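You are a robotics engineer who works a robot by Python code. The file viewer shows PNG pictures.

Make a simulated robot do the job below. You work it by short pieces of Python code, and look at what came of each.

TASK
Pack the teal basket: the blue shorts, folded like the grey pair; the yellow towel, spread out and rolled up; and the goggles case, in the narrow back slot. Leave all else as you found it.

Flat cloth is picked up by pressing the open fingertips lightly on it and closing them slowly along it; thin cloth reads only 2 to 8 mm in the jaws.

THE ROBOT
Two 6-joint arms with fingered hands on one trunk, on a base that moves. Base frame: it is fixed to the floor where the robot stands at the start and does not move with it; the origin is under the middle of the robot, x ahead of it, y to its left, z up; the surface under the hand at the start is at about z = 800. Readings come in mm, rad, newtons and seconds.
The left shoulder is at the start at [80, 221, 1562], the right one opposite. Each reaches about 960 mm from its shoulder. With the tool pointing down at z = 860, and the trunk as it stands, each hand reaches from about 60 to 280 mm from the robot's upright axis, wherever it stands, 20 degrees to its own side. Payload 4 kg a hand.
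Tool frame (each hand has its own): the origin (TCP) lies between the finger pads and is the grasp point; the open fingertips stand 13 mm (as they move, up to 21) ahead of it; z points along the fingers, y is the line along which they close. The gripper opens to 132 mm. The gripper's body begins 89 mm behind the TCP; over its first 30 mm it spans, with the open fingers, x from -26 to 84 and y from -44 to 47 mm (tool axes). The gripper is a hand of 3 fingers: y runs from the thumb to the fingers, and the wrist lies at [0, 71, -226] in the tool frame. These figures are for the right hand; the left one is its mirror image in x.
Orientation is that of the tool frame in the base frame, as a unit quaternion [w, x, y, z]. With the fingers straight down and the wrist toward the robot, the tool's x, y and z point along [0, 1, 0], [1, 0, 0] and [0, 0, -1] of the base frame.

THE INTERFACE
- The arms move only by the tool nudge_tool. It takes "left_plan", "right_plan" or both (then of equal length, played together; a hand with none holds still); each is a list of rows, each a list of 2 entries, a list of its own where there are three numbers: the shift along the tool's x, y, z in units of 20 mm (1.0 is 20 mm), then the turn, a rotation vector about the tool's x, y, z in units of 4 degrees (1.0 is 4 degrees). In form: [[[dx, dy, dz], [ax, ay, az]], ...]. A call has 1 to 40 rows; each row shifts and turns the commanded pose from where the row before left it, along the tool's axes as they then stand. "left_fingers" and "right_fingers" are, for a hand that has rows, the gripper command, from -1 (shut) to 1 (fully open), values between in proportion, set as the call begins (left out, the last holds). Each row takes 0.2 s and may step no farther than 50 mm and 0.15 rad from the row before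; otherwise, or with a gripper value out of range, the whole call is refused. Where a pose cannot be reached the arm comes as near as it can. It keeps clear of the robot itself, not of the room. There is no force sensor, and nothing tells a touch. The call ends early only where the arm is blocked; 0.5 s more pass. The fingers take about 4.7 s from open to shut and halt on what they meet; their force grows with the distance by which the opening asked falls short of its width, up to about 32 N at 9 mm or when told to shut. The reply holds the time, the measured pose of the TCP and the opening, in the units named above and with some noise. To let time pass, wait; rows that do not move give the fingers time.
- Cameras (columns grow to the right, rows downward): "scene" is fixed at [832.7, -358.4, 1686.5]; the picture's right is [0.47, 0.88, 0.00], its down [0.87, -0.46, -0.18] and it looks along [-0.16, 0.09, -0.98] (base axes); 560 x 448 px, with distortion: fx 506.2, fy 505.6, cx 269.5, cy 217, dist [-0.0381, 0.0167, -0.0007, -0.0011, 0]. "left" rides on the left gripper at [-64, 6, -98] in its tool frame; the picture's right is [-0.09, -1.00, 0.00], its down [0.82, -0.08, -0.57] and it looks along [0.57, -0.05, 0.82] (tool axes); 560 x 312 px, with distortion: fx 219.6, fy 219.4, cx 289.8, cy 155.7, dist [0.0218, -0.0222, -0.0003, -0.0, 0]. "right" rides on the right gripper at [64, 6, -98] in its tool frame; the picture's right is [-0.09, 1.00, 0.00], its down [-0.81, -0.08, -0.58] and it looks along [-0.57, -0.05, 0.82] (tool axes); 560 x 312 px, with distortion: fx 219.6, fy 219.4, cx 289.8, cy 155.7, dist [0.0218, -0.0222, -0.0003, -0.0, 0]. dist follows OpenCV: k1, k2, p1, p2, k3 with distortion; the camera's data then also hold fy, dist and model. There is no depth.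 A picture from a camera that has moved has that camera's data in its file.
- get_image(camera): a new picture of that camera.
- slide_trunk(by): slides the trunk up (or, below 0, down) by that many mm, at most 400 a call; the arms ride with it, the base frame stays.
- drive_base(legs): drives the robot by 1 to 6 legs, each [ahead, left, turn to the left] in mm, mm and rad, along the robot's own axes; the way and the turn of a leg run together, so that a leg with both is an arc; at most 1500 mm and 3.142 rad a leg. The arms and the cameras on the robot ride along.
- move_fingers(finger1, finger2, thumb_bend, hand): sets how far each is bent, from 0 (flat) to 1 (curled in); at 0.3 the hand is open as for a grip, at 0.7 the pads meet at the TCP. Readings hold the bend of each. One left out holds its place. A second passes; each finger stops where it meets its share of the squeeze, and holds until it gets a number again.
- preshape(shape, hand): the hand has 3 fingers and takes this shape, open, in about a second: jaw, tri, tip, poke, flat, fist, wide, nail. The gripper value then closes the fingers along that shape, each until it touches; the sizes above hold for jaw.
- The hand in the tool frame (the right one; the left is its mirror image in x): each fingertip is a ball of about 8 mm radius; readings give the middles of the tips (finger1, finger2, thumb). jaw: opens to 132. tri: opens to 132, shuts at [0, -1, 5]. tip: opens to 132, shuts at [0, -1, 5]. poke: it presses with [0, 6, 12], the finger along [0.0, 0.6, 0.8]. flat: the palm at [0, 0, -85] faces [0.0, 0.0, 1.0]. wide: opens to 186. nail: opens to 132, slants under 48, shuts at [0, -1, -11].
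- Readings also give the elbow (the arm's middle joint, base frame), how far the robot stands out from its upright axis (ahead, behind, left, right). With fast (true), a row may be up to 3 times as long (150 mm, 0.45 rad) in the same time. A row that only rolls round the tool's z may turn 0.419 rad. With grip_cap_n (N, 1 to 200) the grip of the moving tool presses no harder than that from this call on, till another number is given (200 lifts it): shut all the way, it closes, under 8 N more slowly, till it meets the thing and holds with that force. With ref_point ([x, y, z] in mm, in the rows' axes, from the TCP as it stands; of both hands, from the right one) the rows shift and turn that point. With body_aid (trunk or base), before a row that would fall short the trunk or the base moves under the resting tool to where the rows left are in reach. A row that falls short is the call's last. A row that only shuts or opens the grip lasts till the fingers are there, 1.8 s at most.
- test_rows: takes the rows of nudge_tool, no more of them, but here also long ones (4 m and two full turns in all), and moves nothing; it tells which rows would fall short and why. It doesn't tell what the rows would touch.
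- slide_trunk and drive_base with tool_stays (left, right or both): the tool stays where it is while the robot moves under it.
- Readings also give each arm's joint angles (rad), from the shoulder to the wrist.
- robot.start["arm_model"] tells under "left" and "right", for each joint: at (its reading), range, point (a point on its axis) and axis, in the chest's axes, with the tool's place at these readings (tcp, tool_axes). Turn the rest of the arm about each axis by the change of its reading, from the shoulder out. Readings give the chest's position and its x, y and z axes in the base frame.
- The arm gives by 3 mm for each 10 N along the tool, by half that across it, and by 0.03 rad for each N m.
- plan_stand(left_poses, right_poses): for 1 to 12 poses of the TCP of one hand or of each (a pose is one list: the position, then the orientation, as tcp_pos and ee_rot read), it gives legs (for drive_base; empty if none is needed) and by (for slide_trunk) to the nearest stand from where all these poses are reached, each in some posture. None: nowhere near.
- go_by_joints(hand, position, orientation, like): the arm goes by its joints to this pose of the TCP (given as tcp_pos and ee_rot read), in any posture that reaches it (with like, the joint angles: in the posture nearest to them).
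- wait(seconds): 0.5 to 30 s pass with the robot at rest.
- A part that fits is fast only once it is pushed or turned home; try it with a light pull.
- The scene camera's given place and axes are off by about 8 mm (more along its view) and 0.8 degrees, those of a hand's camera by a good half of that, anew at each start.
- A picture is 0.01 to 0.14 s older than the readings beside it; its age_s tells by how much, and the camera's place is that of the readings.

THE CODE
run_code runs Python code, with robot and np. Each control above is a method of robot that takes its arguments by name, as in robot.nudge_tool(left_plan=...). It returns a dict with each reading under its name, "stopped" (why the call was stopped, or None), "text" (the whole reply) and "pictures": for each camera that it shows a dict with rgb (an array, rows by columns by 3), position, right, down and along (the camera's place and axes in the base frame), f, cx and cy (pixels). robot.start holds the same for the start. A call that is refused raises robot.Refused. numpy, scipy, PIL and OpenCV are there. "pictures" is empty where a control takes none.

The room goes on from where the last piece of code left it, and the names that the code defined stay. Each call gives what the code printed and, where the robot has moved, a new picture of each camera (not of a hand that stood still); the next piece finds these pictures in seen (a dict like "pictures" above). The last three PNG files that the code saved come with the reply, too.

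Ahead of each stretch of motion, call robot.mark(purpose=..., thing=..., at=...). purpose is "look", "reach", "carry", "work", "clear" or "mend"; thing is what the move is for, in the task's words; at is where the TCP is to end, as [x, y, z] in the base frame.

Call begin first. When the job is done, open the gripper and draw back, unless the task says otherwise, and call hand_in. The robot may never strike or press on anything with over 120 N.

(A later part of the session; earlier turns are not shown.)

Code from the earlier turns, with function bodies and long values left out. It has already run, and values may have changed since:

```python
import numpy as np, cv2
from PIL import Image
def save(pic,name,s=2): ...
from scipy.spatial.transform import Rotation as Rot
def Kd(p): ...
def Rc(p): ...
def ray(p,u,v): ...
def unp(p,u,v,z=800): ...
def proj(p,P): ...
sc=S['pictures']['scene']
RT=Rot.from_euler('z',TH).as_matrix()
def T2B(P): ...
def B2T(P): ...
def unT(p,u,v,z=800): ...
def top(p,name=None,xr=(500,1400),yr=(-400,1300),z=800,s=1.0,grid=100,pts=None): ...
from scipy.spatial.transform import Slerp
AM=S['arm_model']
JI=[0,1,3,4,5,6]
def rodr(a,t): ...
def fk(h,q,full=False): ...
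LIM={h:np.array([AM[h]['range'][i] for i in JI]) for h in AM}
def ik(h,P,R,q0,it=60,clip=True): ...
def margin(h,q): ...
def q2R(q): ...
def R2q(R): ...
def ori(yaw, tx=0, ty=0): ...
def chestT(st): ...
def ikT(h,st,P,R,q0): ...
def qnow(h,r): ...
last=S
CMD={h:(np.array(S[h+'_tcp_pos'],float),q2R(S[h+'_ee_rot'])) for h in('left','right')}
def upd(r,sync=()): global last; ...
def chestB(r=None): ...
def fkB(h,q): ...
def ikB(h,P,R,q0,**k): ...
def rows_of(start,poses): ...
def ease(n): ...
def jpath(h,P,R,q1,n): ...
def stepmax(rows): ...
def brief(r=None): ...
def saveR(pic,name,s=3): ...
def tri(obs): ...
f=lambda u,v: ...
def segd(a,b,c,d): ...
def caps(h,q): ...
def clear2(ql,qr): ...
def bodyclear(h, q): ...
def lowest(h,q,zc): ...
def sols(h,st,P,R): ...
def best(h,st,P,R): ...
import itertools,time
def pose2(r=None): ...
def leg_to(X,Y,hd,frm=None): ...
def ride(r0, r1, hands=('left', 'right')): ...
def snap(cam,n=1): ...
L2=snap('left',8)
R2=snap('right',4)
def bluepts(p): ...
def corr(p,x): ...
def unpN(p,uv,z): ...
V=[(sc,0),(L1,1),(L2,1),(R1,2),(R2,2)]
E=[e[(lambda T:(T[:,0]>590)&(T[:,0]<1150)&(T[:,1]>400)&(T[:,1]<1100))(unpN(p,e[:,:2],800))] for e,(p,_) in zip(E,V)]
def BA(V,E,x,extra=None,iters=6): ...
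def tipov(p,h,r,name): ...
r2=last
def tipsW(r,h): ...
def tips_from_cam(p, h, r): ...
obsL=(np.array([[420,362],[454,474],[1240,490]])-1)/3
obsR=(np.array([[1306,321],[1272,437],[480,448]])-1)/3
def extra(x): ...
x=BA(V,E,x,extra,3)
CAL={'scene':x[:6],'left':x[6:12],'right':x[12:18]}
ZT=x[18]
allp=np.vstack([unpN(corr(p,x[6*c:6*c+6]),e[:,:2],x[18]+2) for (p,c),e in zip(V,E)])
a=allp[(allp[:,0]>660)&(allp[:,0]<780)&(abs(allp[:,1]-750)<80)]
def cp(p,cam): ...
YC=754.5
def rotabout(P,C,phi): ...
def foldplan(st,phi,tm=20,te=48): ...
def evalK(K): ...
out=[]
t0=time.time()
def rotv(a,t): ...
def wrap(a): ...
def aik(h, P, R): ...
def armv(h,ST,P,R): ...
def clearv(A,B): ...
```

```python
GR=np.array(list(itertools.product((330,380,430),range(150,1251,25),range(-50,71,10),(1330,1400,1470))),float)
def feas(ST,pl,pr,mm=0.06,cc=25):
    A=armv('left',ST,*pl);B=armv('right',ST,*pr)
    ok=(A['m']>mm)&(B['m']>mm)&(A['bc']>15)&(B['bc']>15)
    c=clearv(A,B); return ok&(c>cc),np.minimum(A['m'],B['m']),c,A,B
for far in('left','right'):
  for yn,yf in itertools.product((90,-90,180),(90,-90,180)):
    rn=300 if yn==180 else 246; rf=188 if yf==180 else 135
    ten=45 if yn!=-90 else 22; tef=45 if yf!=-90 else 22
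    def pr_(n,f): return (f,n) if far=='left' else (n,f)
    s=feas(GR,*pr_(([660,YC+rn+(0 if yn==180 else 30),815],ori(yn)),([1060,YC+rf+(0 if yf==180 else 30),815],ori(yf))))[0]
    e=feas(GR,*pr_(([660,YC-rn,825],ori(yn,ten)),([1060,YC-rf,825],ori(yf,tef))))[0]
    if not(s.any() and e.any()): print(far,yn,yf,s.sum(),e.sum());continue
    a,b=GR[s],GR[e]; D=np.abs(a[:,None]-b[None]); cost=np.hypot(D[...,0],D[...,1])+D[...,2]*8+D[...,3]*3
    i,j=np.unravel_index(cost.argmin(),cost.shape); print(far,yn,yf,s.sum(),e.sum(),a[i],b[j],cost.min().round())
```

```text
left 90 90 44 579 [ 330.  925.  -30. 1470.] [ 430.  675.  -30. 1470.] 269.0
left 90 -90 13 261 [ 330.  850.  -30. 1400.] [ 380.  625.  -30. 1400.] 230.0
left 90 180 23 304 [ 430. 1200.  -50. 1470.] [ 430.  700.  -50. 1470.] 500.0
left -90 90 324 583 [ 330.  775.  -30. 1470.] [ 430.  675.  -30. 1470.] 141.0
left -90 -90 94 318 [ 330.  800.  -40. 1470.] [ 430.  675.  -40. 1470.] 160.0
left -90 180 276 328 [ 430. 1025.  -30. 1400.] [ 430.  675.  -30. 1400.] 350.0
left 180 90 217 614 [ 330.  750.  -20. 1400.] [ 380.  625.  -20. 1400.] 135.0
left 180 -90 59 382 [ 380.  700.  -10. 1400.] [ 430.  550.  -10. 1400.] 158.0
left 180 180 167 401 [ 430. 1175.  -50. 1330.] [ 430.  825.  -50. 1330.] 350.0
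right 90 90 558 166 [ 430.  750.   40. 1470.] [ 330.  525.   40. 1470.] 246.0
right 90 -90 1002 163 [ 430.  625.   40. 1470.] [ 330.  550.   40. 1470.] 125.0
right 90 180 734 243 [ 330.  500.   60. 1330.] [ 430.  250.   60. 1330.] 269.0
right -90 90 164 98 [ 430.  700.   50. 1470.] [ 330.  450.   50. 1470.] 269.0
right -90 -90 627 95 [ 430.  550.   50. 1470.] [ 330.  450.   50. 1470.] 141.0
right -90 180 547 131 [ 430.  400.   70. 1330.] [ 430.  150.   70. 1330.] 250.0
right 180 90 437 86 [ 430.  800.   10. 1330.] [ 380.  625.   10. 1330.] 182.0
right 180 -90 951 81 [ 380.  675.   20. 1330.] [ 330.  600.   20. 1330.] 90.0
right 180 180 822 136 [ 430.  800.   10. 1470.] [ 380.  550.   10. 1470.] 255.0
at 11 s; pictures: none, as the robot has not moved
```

```python
GR=np.array(list(itertools.product(range(280,451,20),range(450,1001,25),range(-40,51,5),(1280,1320,1360,1400,1440))),float)
def dirv(y): return np.array([np.cos(np.radians(y)),np.sin(np.radians(y)),0])
def sc_(ST,pl,pr):
    ok,m,c,A,B=feas(ST,pl,pr); return np.minimum(np.minimum(m*300,c),np.minimum(A['bc'],B['bc'])+10)
t0=time.time();out=[]
cn=np.array([628,1072,815.]);cf=np.array([1096,950,815.])
for far,yn,yf in [('right',a,b) for a in(90,115,135) for b in(-90,-115,-135)]+[('left',a,b) for a in(-90,-65,135) for b in(90,65,-135)]:
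    on=yn if yn>0 else yn+180; of=yf if yf>0 else yf+180
    pn=(cn+[30*(abs(on-90)<10)+14*(10<abs(on-90)<30),0,0])-dirv(on)*45; pf=(cf-[32*(abs(of-90)<10)+14*(10<abs(of-90)<30),0,0])-dirv(of)*45
    en=pn-dirv(on)*25;ef=pf-dirv(of)*25
    en[1]=2*YC-en[1];ef[1]=2*YC-ef[1];en[2]=ef[2]=828
    pr_=(lambda n,f:(f,n)) if far=='left' else (lambda n,f:(n,f))
    s=sc_(GR,*pr_((pn,ori(yn)),(pf,ori(yf)))); G2=GR[s>0]; s=s[s>0]
    if not len(G2): continue
    for te in(30,45):
        e=sc_(G2,*pr_((en,ori(yn,te)),(ef,ori(yf,te)))); t=np.minimum(s,e); i=t.argmax()
        print(far,yn,yf,te,G2[i],s[i].round(),e[i].round())
print(time.time()-t0)
```

```text
right 90 -90 30 [ 420.  775.   10. 1440.] 8.0 11.0
right 90 -90 45 [ 440.  700.   20. 1440.] 7.0 10.0
right 90 -115 30 [ 400.  850.   -5. 1400.] 6.0 -17.0
right 90 -115 45 [ 420.  700.   20. 1440.] 12.0 -16.0
right 90 -135 30 [ 380.  700.   45. 1440.] 40.0 -26.0
right 90 -135 45 [ 400.  650.   40. 1440.] 2.0 -26.0
right 115 -90 30 [ 360.  700.   35. 1440.] 44.0 2.0
right 115 -90 45 [ 340.  675.   35. 1360.] 59.0 1.0
right 115 -115 30 [ 400.  775.   10. 1440.] 25.0 -15.0
right 115 -115 45 [ 360.  625.   40. 1440.] 43.0 -8.0
right 115 -135 30 [ 380.  700.   40. 1440.] 43.0 -24.0
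right 115 -135 45 [ 380.  650.   35. 1440.] 12.0 -20.0
right 135 -90 30 [ 360.  725.   25. 1400.] 43.0 12.0
right 135 -90 45 [ 360.  675.   25. 1360.] 35.0 14.0
right 135 -115 30 [ 400.  725.   25. 1440.] 52.0 -8.0
right 135 -115 45 [ 360.  650.   30. 1400.] 49.0 -4.0
right 135 -135 30 [ 360.  675.   40. 1440.] 40.0 -19.0
right 135 -135 45 [ 380.  650.   35. 1400.] 5.0 -20.0
left -90 90 30 [ 400.  650.  -15. 1440.] 5.0 39.0
left -90 90 45 [ 280.  725.  -20. 1360.] 4.0 -300.0
left -90 65 30 [ 420.  600.   -5. 1400.] 25.0 32.0
left -90 65 45 [ 440.  600.  -10. 1400.] 8.0 24.0
left -90 -135 30 [ 280.  750.  -20. 1440.] 18.0 -300.0
left -90 -135 45 [ 280.  750.  -20. 1440.] 18.0 -300.0
left -65 90 30 [ 280.  875.  -40. 1440.] 4.0 -300.0
left -65 90 45 [ 280.  875.  -40. 1440.] 4.0 -300.0
left -65 65 30 [ 420.  575.    5. 1360.] 9.0 -14.0
left -65 65 45 [ 280.  750.  -30. 1360.] 5.0 -300.0
left -65 -135 30 [ 280.  825.  -25. 1440.] 2.0 -300.0
left -65 -135 45 [ 280.  825.  -25. 1440.] 2.0 -300.0
left 135 90 30 [ 380.  750.  -20. 1360.] 9.0 29.0
left 135 90 45 [ 360.  750.  -25. 1280.] 1.0 8.0
left 135 65 30 [ 420.  725.  -15. 1360.] 2.0 37.0
left 135 65 45 [ 280.  750.  -20. 1280.] 20.0 -300.0
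left 135 -135 30 [ 280.  775.  -15. 1360.] 0.0 -300.0
left 135 -135 45 [ 280.  775.  -15. 1360.] 0.0 -300.0
25.59394073486328
at 11 s; pictures: none, as the robot has not moved
```

```python
GR=np.array(list(itertools.product(range(300,441,20),range(600,1101,25),range(-40,51,5),(1320,1360,1400,1440,1480))),float)
t0=time.time()
for far,yn,yf in [('right',a,b) for a in(90,115) for b in(90,-90,-110)]+[('left',a,b) for a in(90,115,-90) for b in(90,70)]:
    on=yn if yn>0 else yn+180; of=yf if yf>0 else yf+180
    pn=(cn+[30*(abs(on-90)<10)+14*(10<abs(on-90)<30),0,0])-dirv(on)*45; pf=(cf-[32*(abs(of-90)<10)+14*(10<abs(of-90)<30),0,0])-dirv(of)*45
    en=pn-dirv(on)*25;ef=pf-dirv(of)*25
    en[1]=2*YC-en[1];ef[1]=2*YC-ef[1];en[2]=ef[2]=828
    pr_=(lambda n,f:(f,n)) if far=='left' else (lambda n,f:(n,f))
    s=sc_(GR,*pr_((pn,ori(yn)),(pf,ori(yf)))); G2=GR[s>10]; s=s[s>10]
    if not len(G2): continue
    for d in(200,):
      for te in(35,45):
        m=sc_(G2,*pr_(([en[0],YC+d/2,940],ori(yn,22)),([ef[0],YC+d/2,890],ori(yf,22))))
        e=sc_(G2-[0,d,0,0],*pr_((en,ori(yn,te)),(ef,ori(yf,te)))); t=np.minimum(np.minimum(s,e),m); i=t.argmax()
        print(far,yn,yf,d,te,G2[i],s[i].round(),m[i].round(),e[i].round())
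print(time.time()-t0)
```

```text
right 90 90 200 35 [ 440.  875.   20. 1480.] 39.0 -4.0 -7.0
right 90 90 200 45 [ 420.  825.   30. 1480.] 28.0 6.0 5.0
right 90 -90 200 35 [ 440.  700.   25. 1480.] 40.0 59.0 35.0
right 90 -90 200 45 [ 420.  600.   45. 1480.] 33.0 33.0 26.0
right 90 -110 200 35 [ 420.  600.   40. 1480.] 27.0 35.0 28.0
right 90 -110 200 45 [ 420.  600.   40. 1480.] 27.0 35.0 33.0
right 115 90 200 35 [ 400.  825.   35. 1480.] 35.0 -2.0 1.0
right 115 90 200 45 [ 400.  825.   30. 1440.] 66.0 -0.0 -1.0
right 115 -90 200 35 [ 400.  600.   40. 1440.] 39.0 68.0 38.0
right 115 -90 200 45 [ 400.  600.   40. 1440.] 39.0 68.0 31.0
right 115 -110 200 35 [ 420.  600.   40. 1480.] 34.0 74.0 39.0
right 115 -110 200 45 [ 420.  600.   40. 1480.] 34.0 74.0 34.0
left 90 90 200 35 [ 380.  875.  -30. 1480.] 15.0 -8.0 -0.0
left 90 90 200 45 [ 300.  925.  -35. 1440.] 20.0 -10.0 -300.0
left 90 70 200 35 [ 400.  875.  -30. 1480.] 14.0 -11.0 -20.0
left 90 70 200 45 [ 400.  825.  -25. 1440.] 17.0 -56.0 -2.0
left 115 90 200 35 [ 440.  800.  -10. 1480.] 24.0 23.0 29.0
left 115 90 200 45 [ 420.  800.  -15. 1440.] 12.0 -0.0 39.0
left 115 70 200 35 [ 400.  825.  -20. 1440.] 18.0 15.0 31.0
left 115 70 200 45 [ 420.  775.  -15. 1440.] 19.0 -4.0 -0.0
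left -90 90 200 35 [ 360.  750.  -25. 1480.] 43.0 38.0 38.0
left -90 90 200 45 [ 400.  725.  -20. 1480.] 24.0 24.0 46.0
left -90 70 200 35 [ 440.  700.  -10. 1480.] 34.0 37.0 66.0
left -90 70 200 45 [ 440.  700.  -15. 1480.] 25.0 27.0 58.0
13.897575855255127
at 11 s; pictures: none, as the robot has not moved
```

```python
GR=np.array(list(itertools.product(range(280,441,20),range(600,1101,25),range(-40,51,5),(1280,1320,1360,1400,1440))),float)
def keyscore(ST,keys):
    tot=np.full(len(ST),1e9);pq=None;det=[]
    for off,pl,pr in keys:
        ok,m,c,A,B=feas(ST+off,pl,pr)
        s=np.minimum(np.minimum(m*300,c),np.minimum(np.minimum(A['bc'],B['bc'])+10,np.minimum(A['low'],B['low'])-830))
        q=np.c_[A['q'],B['q']]
        if pq is not None: s[np.abs(q-pq).max(1)>2.5]=-500
        pq=q;tot=np.minimum(tot,s);det.append(s)
    return tot,np.array(det).T
t0=time.time()
for far,yn,yf in [(f,a,b) for f in('right','left') for a in(160,180) for b in(160,180,200)]:
    pr_=(lambda n,f:(f,n)) if far=='left' else (lambda n,f:(n,f))
    Z=np.zeros(4)
    k0=(Z,*pr_(([665,1052,815],ori(yn)),([1060,938,815],ori(yf))))
    G2=GR[keyscore(GR,[k0])[0]>10]
    if not len(G2): continue
    for d in(250,300):
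        mid=pr_(([685,YC+d/2,950],ori(yn,22)),([1040,YC+d/2,895],ori(yf,22)))
        keys=[k0,(Z,*mid),(np.array([0,-d,0,0]),*pr_(([685,457,830],ori(yn,40)),([1040,571,830],ori(yf,40))))]
        t,det=keyscore(G2,keys);i=t.argmax();print(far,yn,yf,d,G2[i],det[i].round())
print(time.time()-t0)
```

```text
right 160 160 250 [ 440.  600.   40. 1280.] [ 13.   4. -31.]
right 160 160 300 [ 440.  600.   40. 1280.] [13.  5. -3.]
right 160 180 250 [ 440.  600.   40. 1280.] [ 13.   4. -34.]
right 160 180 300 [ 440.  600.   40. 1280.] [13.  5. -3.]
right 160 200 250 [ 440.  600.   40. 1280.] [ 13.   4. -35.]
right 160 200 300 [ 440.  600.   40. 1280.] [13.  5. -3.]
right 180 160 250 [ 440.  850.   30. 1440.] [ 20. -40. -44.]
right 180 160 300 [ 380.  850.   10. 1440.] [ 10. -18. -25.]
right 180 180 250 [ 360.  850.    5. 1400.] [ 14. -30. -50.]
right 180 180 300 [ 380.  850.   10. 1440.] [ 30. -12. -31.]
right 180 200 250 [ 320. 1000.  -15. 1280.] [ 10. -61. -57.]
right 180 200 300 [ 320. 1000.  -15. 1280.] [ 10. -58. -47.]
left 160 160 250 [ 280.  750.    0. 1360.] [  12.  -47. -500.]
left 160 160 300 [ 440. 1100.  -40. 1280.] [ 12.   6. -33.]
left 160 180 250 [ 280.  825.  -20. 1440.] [  11.  -29. -300.]
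left 160 180 300 [ 440. 1100.  -35. 1280.] [ 11. -11. -37.]
left 160 200 250 [ 280.  775.  -10. 1400.] [  13.  -54. -300.]
left 160 200 300 [ 280.  775.  -10. 1400.] [  13.  -69. -300.]
left 180 160 250 [ 280.  700.    0. 1360.] [  11.  -54. -500.]
left 180 160 300 [ 280.  700.    0. 1360.] [  11.  -68. -500.]
left 180 180 250 [ 280.  825.  -15. 1440.] [  16.   -4. -500.]
left 180 180 300 [ 280.  825.  -15. 1440.] [  16.  -17. -300.]
left 180 200 250 [ 280.  725.    0. 1360.] [  15.  -57. -300.]
left 180 200 300 [ 280.  725.    0. 1360.] [  15.  -71. -300.]
18.709683418273926
at 11 s; pictures: none, as the robot has not moved
```

```python
GR=np.array(list(itertools.product(range(260,441,30),range(600,1101,40),range(-40,51,8),(1280,1340,1400,1460))),float)
def arcoff(ST,C,phi):
    Rz=Rot.from_euler('z',phi,degrees=True).as_matrix()[:2,:2]
    o=np.zeros_like(ST); o[:,:2]=(ST[:,:2]-C)@Rz.T+C-ST[:,:2]; o[:,2]=phi; return o
t0=time.time()
for far,yn,yf in [('right',a,b) for a in(135,165,180) for b in(180,210)]+[('left',a,b) for a in(165,195,225) for b in(150,180)]:
    pr_=(lambda n,f:(f,n)) if far=='left' else (lambda n,f:(n,f))
    Z=np.zeros(4)
    k0=(Z,*pr_(([665,1050,815],ori(yn)),([1060,936,815],ori(yf))))
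    G2=GR[keyscore(GR,[k0])[0]>10]
    if not len(G2): continue
    bb=[]
    for CX,phi in((1650,16),(1650,20),(1650,25),(2500,11),(2500,13),(9000,2.2)):
        C=np.array([CX,YC]);a=np.radians(phi/2)
        yN=(CX-685)*np.tan(a);yF=(CX-1040)*np.tan(a)
        hN=min(150,np.sqrt(max(290**2-yN**2,0)));hF=min(90,np.sqrt(max(180**2-yF**2,0)))
        mid=pr_(([685,YC+yN,805+hN],ori(yn-phi/2,22)),([1040,YC+yF,805+hF],ori(yf-phi/2,22)))
        keys=[k0,(Z,*mid),(arcoff(G2,C,phi),*pr_(([685,459,830],ori(yn+10,40)),([1040,573,830],ori(yf+10,40))))]
        t,det=keyscore(G2,keys);i=t.argmax();bb.append((t[i].round(),CX,phi,round(hN),round(hF),G2[i].tolist(),det[i].round().tolist()))
    bb.sort(reverse=True);print(far,yn,yf,bb[0],bb[1][:3])
print(time.time()-t0)
```

```text
right 135 180 (np.float64(68.0), 1650, 25, 150, 90, [320.0, 640.0, 48.0, 1400.0], [76.0, 69.0, 68.0]) (np.float64(62.0), 2500, 13)
right 135 210 (np.float64(67.0), 1650, 25, 150, 90, [410.0, 640.0, 40.0, 1460.0], [75.0, 68.0, 67.0]) (np.float64(48.0), 2500, 13)
right 165 180 (np.float64(68.0), 1650, 25, 150, 90, [380.0, 600.0, 40.0, 1340.0], [75.0, 76.0, 68.0]) (np.float64(57.0), 2500, 13)
right 165 210 (np.float64(67.0), 1650, 25, 150, 90, [380.0, 600.0, 40.0, 1400.0], [72.0, 71.0, 67.0]) (np.float64(33.0), 2500, 13)
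right 180 180 (np.float64(52.0), 1650, 25, 150, 90, [320.0, 600.0, 48.0, 1340.0], [89.0, 93.0, 52.0]) (np.float64(3.0), 2500, 13)
right 180 210 (np.float64(40.0), 1650, 25, 150, 90, [380.0, 600.0, 48.0, 1340.0], [43.0, 79.0, 40.0]) (np.float64(5.0), 2500, 13)
left 165 150 (np.float64(-50.0), 1650, 25, 150, 90, [260.0, 920.0, -32.0, 1460.0], [16.0, -50.0, -39.0]) (np.float64(-62.0), 2500, 13)
left 165 180 (np.float64(16.0), 1650, 25, 150, 90, [410.0, 1080.0, -32.0, 1400.0], [16.0, 40.0, 22.0]) (np.float64(-72.0), 2500, 13)
left 195 150 (np.float64(-31.0), 1650, 25, 150, 90, [380.0, 800.0, 8.0, 1460.0], [13.0, -31.0, -10.0]) (np.float64(-38.0), 2500, 13)
left 195 180 (np.float64(-49.0), 1650, 25, 150, 90, [380.0, 800.0, 8.0, 1460.0], [23.0, -45.0, -49.0]) (np.float64(-300.0), 9000, 2.2)
left 225 150 (np.float64(-14.0), 1650, 25, 150, 90, [380.0, 800.0, 8.0, 1460.0], [13.0, -14.0, -10.0]) (np.float64(-30.0), 2500, 13)
left 225 180 (np.float64(37.0), 2500, 13, 150, 69, [410.0, 1080.0, -32.0, 1400.0], [37.0, 53.0, 50.0]) (np.float64(37.0), 1650, 25)
8.39812421798706
at 11 s; pictures: none, as the robot has not moved
```

```python
def colX(ST):
    a=np.radians(ST[:,2]); return ST[:,0]+np.max([x*np.cos(a)-y*np.sin(a) for x in(-180,30) for y in(-120,120)],0)
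GR=np.array(list(itertools.product(range(170,441,30),range(560,1001,40),range(0,57,8),(1240,1290,1340,1400,1460))),float)
t0=time.time()
for far,yn,yf in [('right',a,b) for a in(135,150,165,180) for b in(180,200)]:
    pr_=(lambda n,f:(f,n)) if far=='left' else (lambda n,f:(n,f))
    Z=np.zeros(4)
    k0=(Z,*pr_(([665,1050,815],ori(yn)),([1055,940,815],ori(yf))))
    G2=GR[(keyscore(GR,[k0])[0]>10)&(colX(GR)<525)]
    if not len(G2): continue
    bb=[]
    for CX,phi in((1500,20),(1500,25),(1500,29),(1650,20),(1650,25),(2000,17),(2000,19),(2500,13)):
        C=np.array([CX,YC]);a=np.radians(phi/2)
        yN=(CX-685)*np.tan(a);yF=(CX-1035)*np.tan(a)
        hN=min(150,np.sqrt(max(290**2-yN**2,0)));hF=min(90,np.sqrt(max(183**2-yF**2,0)))
        mid=pr_(([685,YC+yN,805+hN],ori(yn-phi/2,22)),([1035,YC+yF,805+hF],ori(yf-phi/2,22)))
        off=arcoff(G2,C,phi)
        keys=[k0,(Z,*mid),(off,*pr_(([685,459,830],ori(yn+10,40)),([1035,569,830],ori(yf+10,40))))]
        t,det=keyscore(G2,keys);t[colX(G2+off)>530]=-999;i=t.argmax();bb.append((float(t[i].round()),CX,phi,round(hN),round(hF),G2[i].tolist(),(G2+off)[i].round().tolist(),det[i].round().tolist()))
    bb.sort(reverse=True);print(far,yn,yf,bb[0],bb[1][:3])
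print(time.time()-t0)
```

```text
right 135 180 (44.0, 2000, 19, 150, 86, [260.0, 600.0, 56.0, 1340.0], [405.0, 42.0, 75.0, 1340.0], [44.0, 69.0, 64.0]) (42.0, 2500, 13)
right 135 200 (63.0, 2000, 19, 150, 86, [260.0, 600.0, 56.0, 1340.0], [405.0, 42.0, 75.0, 1340.0], [73.0, 69.0, 63.0]) (47.0, 2500, 13)
right 150 180 (49.0, 2000, 19, 150, 86, [320.0, 720.0, 24.0, 1340.0], [423.0, 175.0, 43.0, 1340.0], [49.0, 55.0, 52.0]) (44.0, 2500, 13)
right 150 200 (59.0, 2000, 19, 150, 86, [260.0, 600.0, 56.0, 1340.0], [405.0, 42.0, 75.0, 1340.0], [73.0, 101.0, 59.0]) (47.0, 2500, 13)
right 165 180 (44.0, 2000, 19, 150, 86, [260.0, 600.0, 56.0, 1340.0], [405.0, 42.0, 75.0, 1340.0], [44.0, 118.0, 47.0]) (31.0, 2500, 13)
right 165 200 (53.0, 2000, 19, 150, 86, [260.0, 600.0, 56.0, 1340.0], [405.0, 42.0, 75.0, 1340.0], [73.0, 101.0, 53.0]) (47.0, 2500, 13)
right 180 180 (31.0, 2000, 19, 150, 86, [260.0, 600.0, 56.0, 1290.0], [405.0, 42.0, 75.0, 1290.0], [80.0, 90.0, 31.0]) (27.0, 2000, 17)
right 180 200 (35.0, 2000, 19, 150, 86, [230.0, 600.0, 56.0, 1290.0], [377.0, 32.0, 75.0, 1290.0], [57.0, 94.0, 35.0]) (31.0, 2000, 17)
10.650870084762573
at 11 s; pictures: none, as the robot has not moved
```

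```python
GR=np.array(list(itertools.product(range(260,401,15),range(620,821,20),range(12,45,4),(1300,1320,1340,1360,1380))),float)
Z=np.zeros(4);bb=[]
k0=(Z,([667,1046,815],ori(170)),([1057,942,815],ori(180)))
k1=(Z,([667,1046,880],ori(170)),([1057,942,880],ori(180)))
G2=GR[(keyscore(GR,[k0,k1])[0]>25)&(colX(GR)<525)]
for CX,phi in((2000,18),(2000,19),(1800,21),(2300,14.5)):
  for ye in(150,160):
    C=np.array([CX,YC]);a=np.radians(phi/2)
    yN=(CX-691)*np.tan(a);yF=(CX-1032)*np.tan(a)
    hN=min(150,np.sqrt(287**2-yN**2)-10);hF=min(90,np.sqrt(187**2-yF**2)-10)
    off=arcoff(G2,C,phi)
    keys=[k0,k1,(Z,([691,YC+yN,805+hN],ori(150,22)),([1032,YC+yF,805+hF],ori(175,22))),(off,([691,467,828],ori(ye,42)),([1032,567,828],ori(190,42))),(off,([691,430,890],ori(ye,30)),([1032,530,890],ori(190,30)))]
    t,det=keyscore(G2,keys);t[colX(G2+off)>530]=-999;i=t.argmax();print(float(t[i].round()),CX,phi,ye,round(yN),round(yF),round(hN),round(hF),G2[i].tolist(),(G2+off)[i].round().tolist(),det[i].round().tolist())
```

```text
53.0 2000 18 150 207 153 150 90 [290.0, 640.0, 44.0, 1340.0] [409.0, 117.0, 62.0, 1340.0] [56.0, 94.0, 102.0, 53.0, 53.0]
50.0 2000 18 160 207 153 150 90 [290.0, 640.0, 44.0, 1320.0] [409.0, 117.0, 62.0, 1320.0] [70.0, 77.0, 86.0, 50.0, 52.0]
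58.0 2000 19 150 219 162 150 83 [305.0, 700.0, 32.0, 1340.0] [415.0, 151.0, 51.0, 1340.0] [65.0, 74.0, 84.0, 58.0, 59.0]
54.0 2000 19 160 219 162 150 83 [305.0, 700.0, 32.0, 1340.0] [415.0, 151.0, 51.0, 1340.0] [65.0, 74.0, 84.0, 54.0, 61.0]
49.0 1800 21 150 206 142 150 90 [290.0, 700.0, 32.0, 1320.0] [410.0, 162.0, 53.0, 1320.0] [54.0, 58.0, 71.0, 49.0, 52.0]
44.0 1800 21 160 206 142 150 90 [290.0, 700.0, 32.0, 1320.0] [410.0, 162.0, 53.0, 1320.0] [54.0, 58.0, 71.0, 44.0, 50.0]
57.0 2300 14.5 150 205 161 150 85 [335.0, 660.0, 32.0, 1340.0] [421.0, 171.0, 46.0, 1340.0] [57.0, 73.0, 78.0, 58.0, 63.0]
54.0 2300 14.5 160 205 161 150 85 [335.0, 660.0, 32.0, 1340.0] [421.0, 171.0, 46.0, 1340.0] [57.0, 73.0, 78.0, 54.0, 60.0]
at 11 s; pictures: none, as the robot has not moved
```

```python
def drive(X,Y,hd):
    r0=last; r=upd(robot.drive_base(legs=[leg_to(X,Y,hd)])); ride(r0,r); return r
def trunk(z):
    r0=last; r=upd(robot.slide_trunk(by=float(z-last['chest position'][2]))); ride(r0,r); return r
def cur(h): return B2T(CMD[h][0]),RT.T@CMD[h][1]
def meas(h,r=None):
    r=r or last; return B2T(r[h+'_tcp_pos']),RT.T@q2R(r[h+'_ee_rot'])
def stand():
    X,Y,hd=pose2(); return np.array([X,Y,hd,last['chest position'][2]])
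def toB(poses): return [(T2B(p),RT@R) for p,R in poses]
def check(left=None,right=None,st=None):
    st=stand() if st is None else st; n=len(left or right); out={}
    for h,ps in(('left',left),('right',right)):
        ps=ps or [cur(h)]*n
        out[h]=armv(h,np.tile(st,(n,1)),np.array([p for p,_ in ps]),np.array([R for _,R in ps]))
    c=clearv(out['left'],out['right'])
    s='arms clear %d@%d'%(c.min(),c.argmin())
    for h,ps in(('left',left),('right',right)):
        if ps:
            o=out[h]; q=np.vstack([qnow(h,last),o['q']]) if np.allclose(st,stand()) else o['q']
            s+=' | %s margin %.2f@%d body %d low %d dq %.2f step %s'%(h,o['m'].min(),o['m'].argmin(),o['bc'].min(),o['low'].min(),np.abs(np.diff(q,axis=0)).max() if len(q)>1 else 0,[float(v) for v in stepmax(rows_of(CMD[h],toB(ps)))])
    print(n,'rows',s); return out
def plan_kw(left,right): return {h+'_plan':rows_of(CMD[h],toB(ps)) for h,ps in(('left',left),('right',right)) if ps}
def test(left=None,right=None):
    print(robot.test_rows(**plan_kw(left,right))['text'].split('\nleft fingertips')[0].split('\nright fingertips')[0])
def move(left=None,right=None,lw=None,rw=None,**kw):
    k=plan_kw(left,right)
    if lw is not None: k['left_fingers']=float(np.clip(lw/66-1,-1,1))
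    if rw is not None: k['right_fingers']=float(np.clip(rw/66-1,-1,1))
    r0=last; r=upd(robot.nudge_tool(**k,**kw))
    for h,ps in(('left',left),('right',right)):
        if ps:
            CMD[h]=toB(ps)[-1]
            if r['stopped']: print('STOPPED',r['stopped']); upd(r,[h])
    return r
def jpathT(h,P,R,n):
    o=armv(h,stand(),P,R); q1=o['q'][0]
    return [(B2T(p),RT.T@r) for p,r in jpath(h,T2B(P),RT@R,q1,n)]
def line(a,b,n,e=True):
    sl=Slerp([0,1],Rot.from_matrix([a[1],b[1]])); ss=ease(n) if e else np.arange(1,n+1)/n
    return [(np.array(a[0],float)*(1-s)+np.array(b[0],float)*s,sl(min(s,1)).as_matrix()) for s in ss]
from scipy.interpolate import PchipInterpolator
from scipy.spatial.transform import RotationSpline
def curve(keys,ns):
    # keys: poses, ns: rows between them
    t=np.r_[0,np.cumsum(ns)]; P=PchipInterpolator(t,np.array([k[0] for k in keys],float)); sl=Slerp(t,Rot.from_matrix([k[1] for k in keys]))
    return [(P(i),sl(i).as_matrix()) for i in range(1,t[-1]+1)]
robot.mark(purpose='reach',thing='blue shorts',at=list(T2B([667,1046,815])))
drive(305,700,32);brief();print(pose2())
dz=1562-1340
pl=jpathT('left',np.array([667,1046,880+dz]),ori(170),33);pr=jpathT('right',np.array([1057,942,880+dz]),ori(180),33)
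o=check(pl,pr);print(o['left']['q'][-1].round(2),o['right']['q'][-1].round(2));print(np.array([p for p,_ in pl])[::4].round(),np.array([p for p,_ in pr])[::4].round())
test(pl,pr)
```

```text
t 13.0 stopped None base [733.4, 214.4, -0.329] T [ 310.  703. 1562.]
left T [ 578.4 1174.3 1150.8] cmd-err [-2.7  0.2  0.6] 0.4 w 131.9 q [-0.08  0.08  2.17 -0.79 -1.99 -1.85]
right T [ 850.   731.2 1150.3] cmd-err [-2.3  0.7  0.6] 0.3 w 131.9 q [-0.09  0.08  2.16 -0.8  -1.99 -1.85]
(np.float64(305.9589512436201), np.float64(700.1657233497681), np.float64(31.24968854019592))
33 rows arms clear 191@32 | left margin 0.03@0 body 76 low 1125 dq 0.17 step [17.2, 0.167] | right margin 0.04@0 body 96 low 1131 dq 0.05 step [12.0, 0.04]
[-0.19  0.02  2.08  0.33 -1.48  2.69] [-0.12  0.76  0.94 -0.45 -1.16 -2.42]
[[ 590. 1175. 1150.]
 [ 636. 1183. 1156.]
 [ 682. 1196. 1175.]
 [ 706. 1212. 1196.]
 [ 701. 1221. 1198.]
 [ 681. 1207. 1170.]
 [ 666. 1161. 1132.]
 [ 663. 1099. 1107.]
 [ 667. 1046. 1102.]] [[ 857.  734. 1148.]
 [ 881.  755. 1139.]
 [ 913.  782. 1128.]
 [ 946.  814. 1118.]
 [ 979.  847. 1110.]
 [1007.  878. 1104.]
 [1030.  906. 1102.]
 [1047.  927. 1101.]
 [1057.  942. 1102.]]
every row is in reach
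at 13 s; pictures: scene, right, left
```

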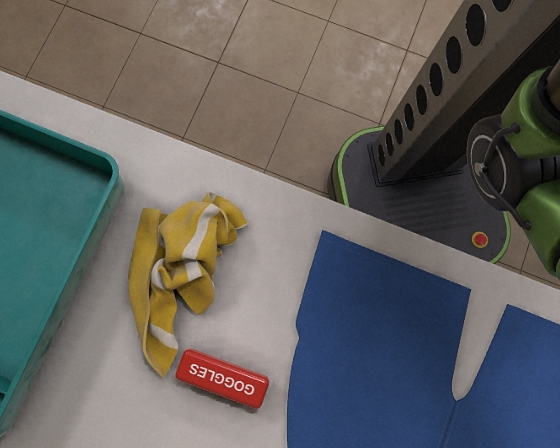

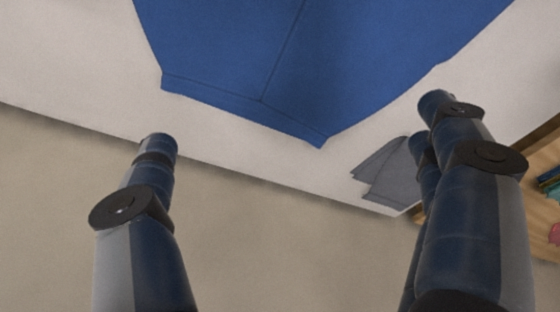

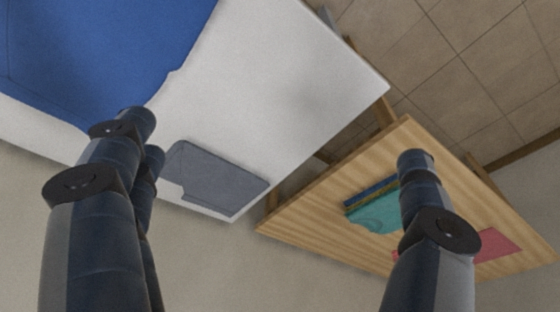

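```python
L3,R3=seen['left'],seen['right']
pl=jpathT('left',np.array([667,1046,870+dz]),ori(170),38);pr=jpathT('right',np.array([1057,942,870+dz]),ori(180),38)
check(pl,pr)
move(pl,pr,lw=50,rw=50); trunk(1340); brief()
for h in('left','right'): print(last[h+'_fingertips'],last[h+'_bend'])
```

```text
38 rows arms clear 192@37 | left margin 0.03@0 body 73 low 1125 dq 0.15 step [15.1, 0.146] | right margin 0.04@0 body 95 low 1131 dq 0.04 step [10.5, 0.035]
t 25.1 stopped None base [733.4, 214.4, -0.329] T [ 310.  705. 1340.]
left T [ 664.6 1047.1  871.4] cmd-err [-2.1  1.3  1.6] 0.6 w 50.0 q [-0.18  0.    2.08  0.35 -1.46  2.68]
right T [1053.9  944.4  870.8] cmd-err [-2.8  2.6  1.1] 0.4 w 50.2 q [-0.12  0.74  0.97 -0.46 -1.17 -2.41]
[[-11.7, 32.1, 4.5], [12.5, 32.4, 4.0], [-0.2, -34.5, 3.4]] [0.55, 0.55, 0.54]
[[11.2, 33.7, 4.6], [-11.6, 32.7, 4.8], [0.1, -34.1, 3.8]] [0.55, 0.55, 0.55]
at 25 s; pictures: scene, right, left
```

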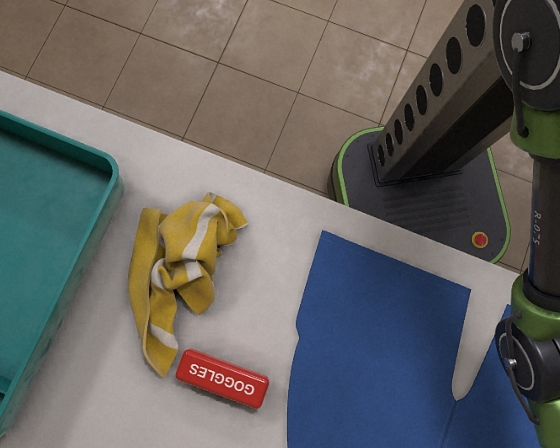

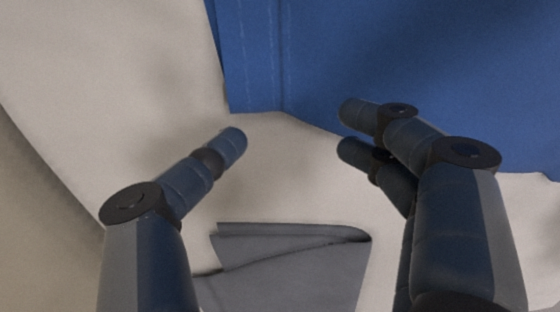

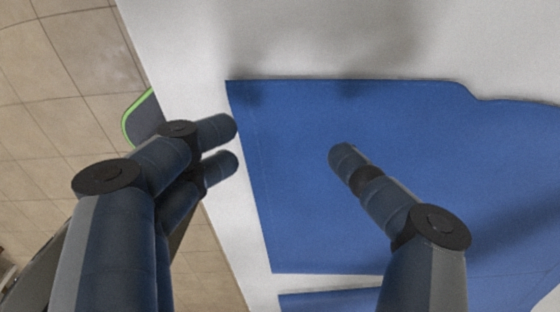

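```python
L4=snap('left',3);R4=snap('right',6)
def tipsT(h,r=None): return B2T(tipsW(r or last,h))
a=top(cp(L4,'left'),None,xr=(580,780),yr=(950,1150),z=801,s=3,grid=50,pts=tipsT('left'))
b=top(cp(R4,'right'),None,xr=(960,1160),yr=(850,1050),z=801,s=3,grid=50,pts=tipsT('right'))
Image.fromarray(np.hstack([a,b])).save('t1.png')
im=Image.fromarray(R4['rgb'][190:312,170:410]).rotate(180).resize((1440,732),Image.BICUBIC);im.save('t2.png')
print(tipsT('left').round(),tipsT('right').round())
```

```text
[[ 635. 1064.  867.]
 [ 631. 1040.  867.]
 [ 699. 1041.  868.]] [[1020.  933.  866.]
 [1021.  956.  866.]
 [1088.  944.  867.]]
at 25 s; pictures: t1.png, t2.png
```

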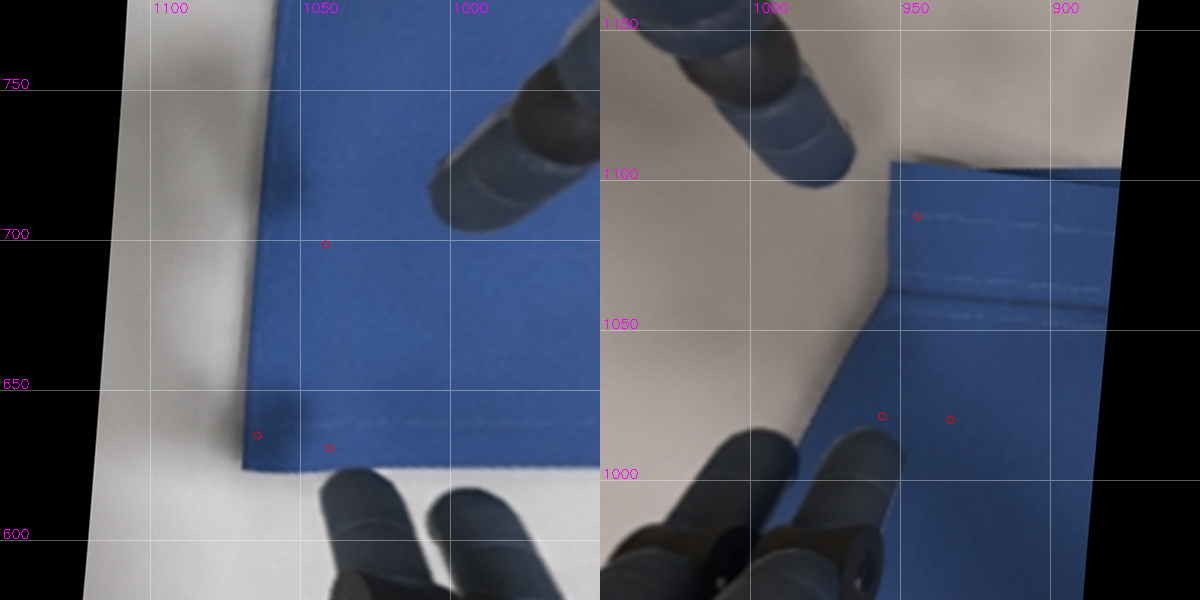

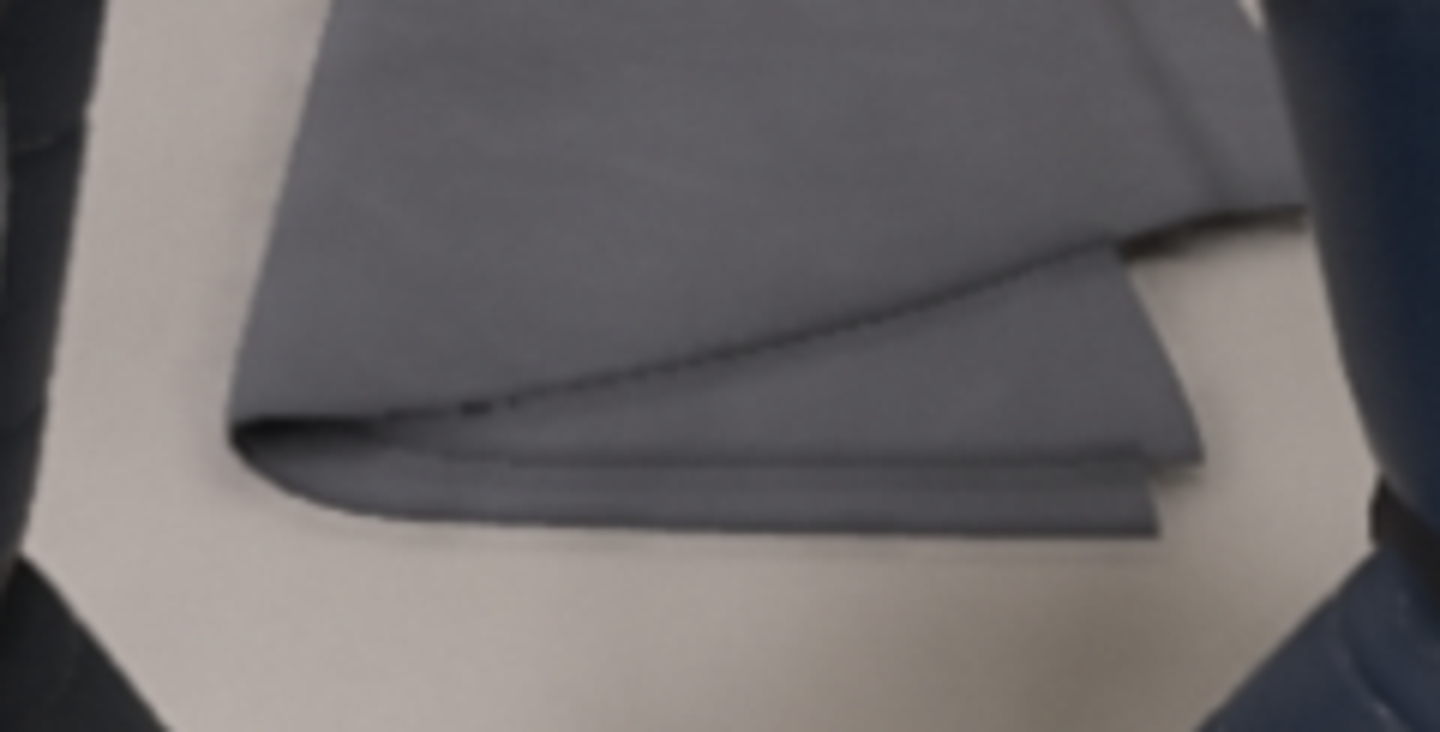

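```python
upd(last,['left','right'])
pl=line(cur('left'),([667.5,1043,813.5],ori(170)),6);pr=line(cur('right'),([1055,941,813.5],ori(180)),6)
check(pl,pr);move(pl,pr);brief()
for h in('left','right'): print(last[h+'_fingertips'],last[h+'_bend'],tipsT(h).round(1))
```

```text
6 rows arms clear 190@4 | left margin 0.33@0 body 65 low 901 dq 0.03 step [11.8, 0.002] | right margin 0.21@5 body 280 low 977 dq 0.07 step [11.7, 0.001]
t 26.7 stopped None base [733.4, 214.4, -0.329] T [ 308.  704. 1341.]
left T [ 666.3 1042.8  816.1] cmd-err [-1.2 -0.2  2.6] 0.1 w 50.4 q [-0.2  -0.04  1.95  0.34 -1.29  2.63]
right T [1054.5  941.7  816.4] cmd-err [-0.5  0.7  2.9] 0.3 w 50.7 q [-0.11  0.75  0.79 -0.48 -1.   -2.33]
[[-12.5, 32.9, 4.9], [12.5, 32.4, 4.0], [-0.2, -34.5, 3.4]] [0.55, 0.55, 0.54] [[ 636.  1060.9  811.2]
 [ 632.2 1036.2  812.1]
 [ 700.3 1037.1  812.7]]
[[11.2, 33.7, 4.6], [-11.6, 32.7, 4.8], [0.1, -34.1, 3.8]] [0.55, 0.55, 0.55] [[1020.8  930.4  811.7]
 [1021.8  953.2  811.5]
 [1088.6  941.6  812.7]]
at 27 s; pictures: scene, right, left
```

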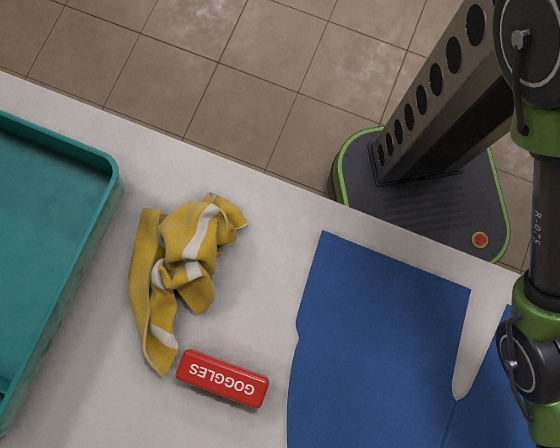

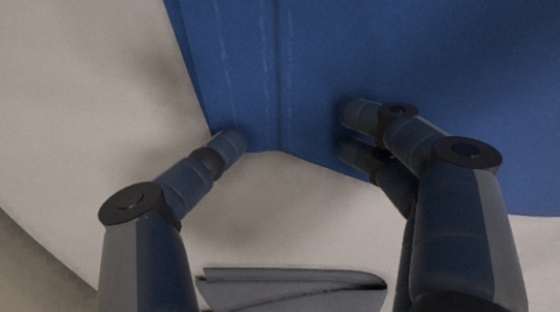

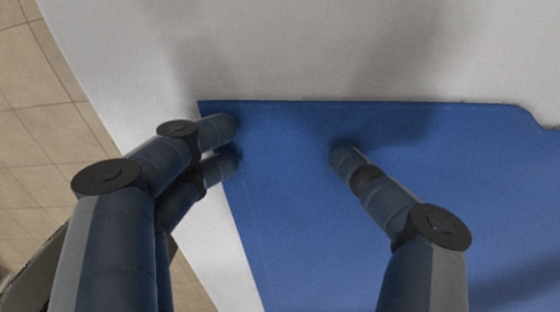

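```python
def shift(h,d,n,e=False):
    p,R=cur(h); return line((p,R),(p+np.array(d,float),R),n,e)
def hold(ps,n): return ps+[ps[-1]]*n
pl=hold(shift('left',-dirv(170)*22+[0,0,.5],9),3);pr=hold(shift('right',dirv(180)*22+[0,0,.5],9),3)
move(pl,pr,lw=0,rw=0);brief()
for h in('left','right'): print(last[h+'_fingertips'],last[h+'_bend'])
def show(names=('left','right'),s=2):
    for c in names:
        p=snap(c,2); save(p,c[0]+'.png',s if c!='scene' else 2); globals()['V_'+c]=p
```

```text
t 29.7 stopped None base [733.3, 214.5, -0.329] T [ 308.  704. 1340.]
left T [ 688.8 1039.1  817.4] cmd-err [-0.4 -0.1  3.4] 0.3 w 0.0 q [-0.23  0.01  1.9   0.32 -1.28  2.66]
right T [1032.6  940.9  816.4] cmd-err [-0.4 -0.1  2.4] 0.2 w 2.7 q [-0.13  0.68  0.92 -0.48 -1.07 -2.34]
[[-12.0, 6.3, 6.3], [12.1, 5.5, 6.6], [-0.1, -14.4, 4.5]] [0.7, 0.71, 0.68]
[[11.5, 5.1, 4.0], [-12.0, 5.0, 4.9], [0.0, -12.1, 2.5]] [0.71, 0.72, 0.67]
at 30 s; pictures: scene, right, left
```

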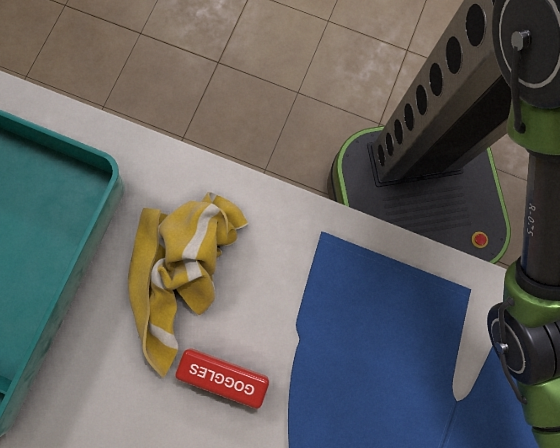

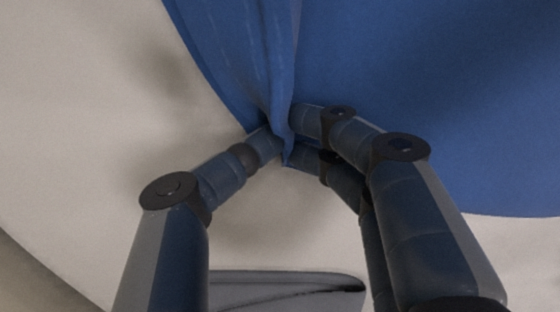

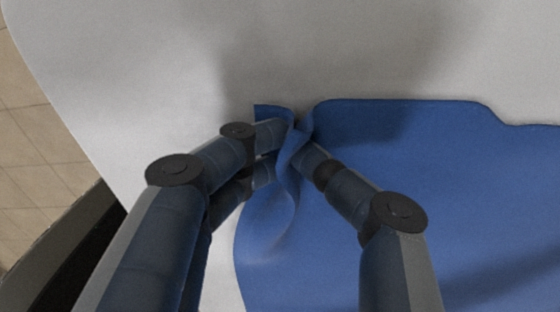

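```python
C=np.array([2000,YC,0.]);phi=19
robot.mark(purpose='work',thing='blue shorts',at=list(T2B([689,467,828])))
pl=curve([cur('left'),([689,1025,865],ori(165,5)),([689,YC+219,950],ori(150,22))],[5,8])
pr=curve([cur('right'),([1032,936,843],ori(179,6)),([1032,YC+162,886],ori(175,22))],[5,8])
check(pl,pr);move(pl,pr);brief()
```

```text
13 rows arms clear 113@12 | left margin 0.30@12 body 73 low 904 dq 0.04 step [13.7, 0.049] | right margin 0.41@0 body 222 low 968 dq 0.04 step [6.1, 0.036]
t 33.1 stopped None base [733.4, 214.4, -0.329] T [ 310.  704. 1340.]
left T [688.9 972.7 949.9] cmd-err [-0.1 -0.8 -0.1] 0.2 w 0.6 q [-0.58  0.13  2.17 -0.01 -1.71  2.53]
right T [1031.8  915.1  885.2] cmd-err [-0.2 -1.4 -0.8] 0.5 w 3.0 q [ 0.01  0.49  1.4  -0.13 -1.15 -2.37]
at 33 s; pictures: scene, right, left
```

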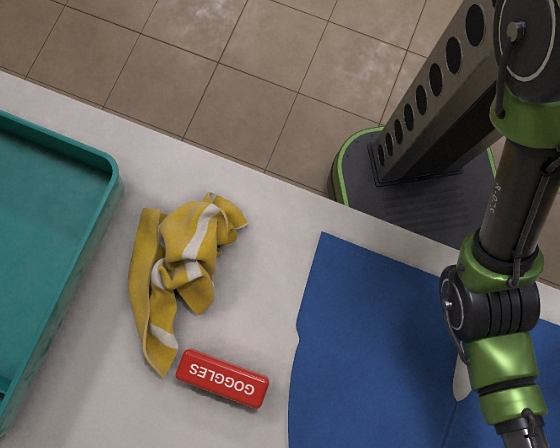

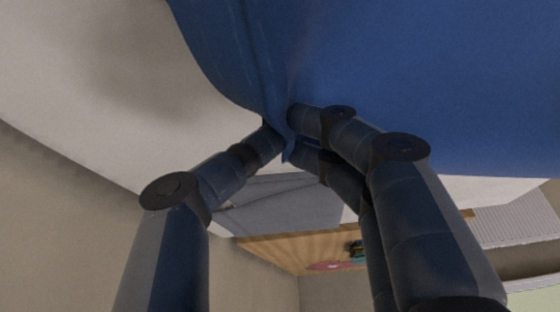

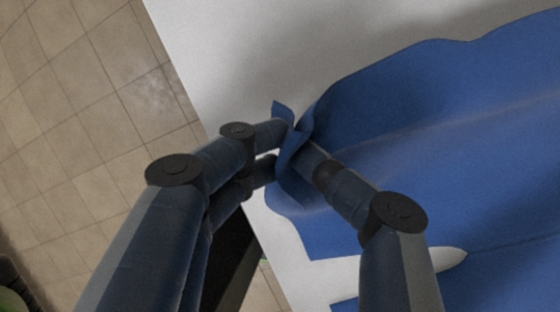

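```python
st=stand(); B=st+arcoff(st[None],C[:2],18.6)[0]; print(B,colX(B[None]))
drive(*B[:3]);brief();print(pose2())
```

```text
[ 411.77183208  162.67352618   49.84968854 1340.3       ] [522.83834395]
t 36.8 stopped None base [389.9, -216.3, 0.003] T [ 421.  165. 1340.]
left T [691.6 541.8 949.9] cmd-err [ 0.1 -1.3 -0.2] 0.2 w 0.8 q [-0.58  0.13  2.17 -0.01 -1.71  2.53]
right T [1034.7  599.6  885.5] cmd-err [ 0.3 -1.  -0.5] 0.5 w 2.9 q [ 0.01  0.49  1.4  -0.13 -1.15 -2.37]
(np.float64(416.03903368646394), np.float64(160.37213738437646), np.float64(50.27188733853925))
at 37 s; pictures: scene, right, left
```

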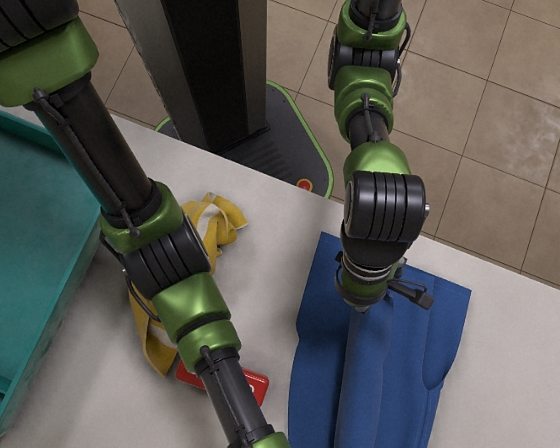

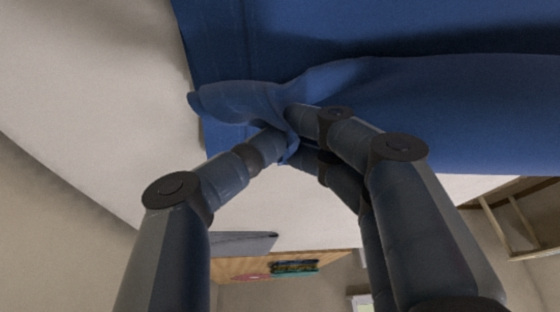

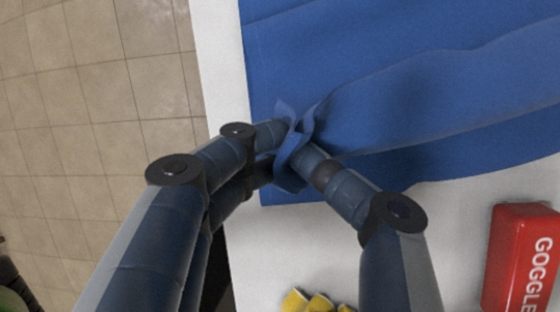

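```python
p=snap('scene',3);top(cp(p,'scene'),'t1.png',xr=(560,1060),yr=(380,860),s=2,z=803,grid=50)
p=snap('left',3);save(p,'l.png',3);top(cp(p,'left'),'t2.png',xr=(560,1160),yr=(380,760),s=1.6,z=803,grid=50)
```

```text
at 37 s; pictures: t1.png, l.png, t2.png
```

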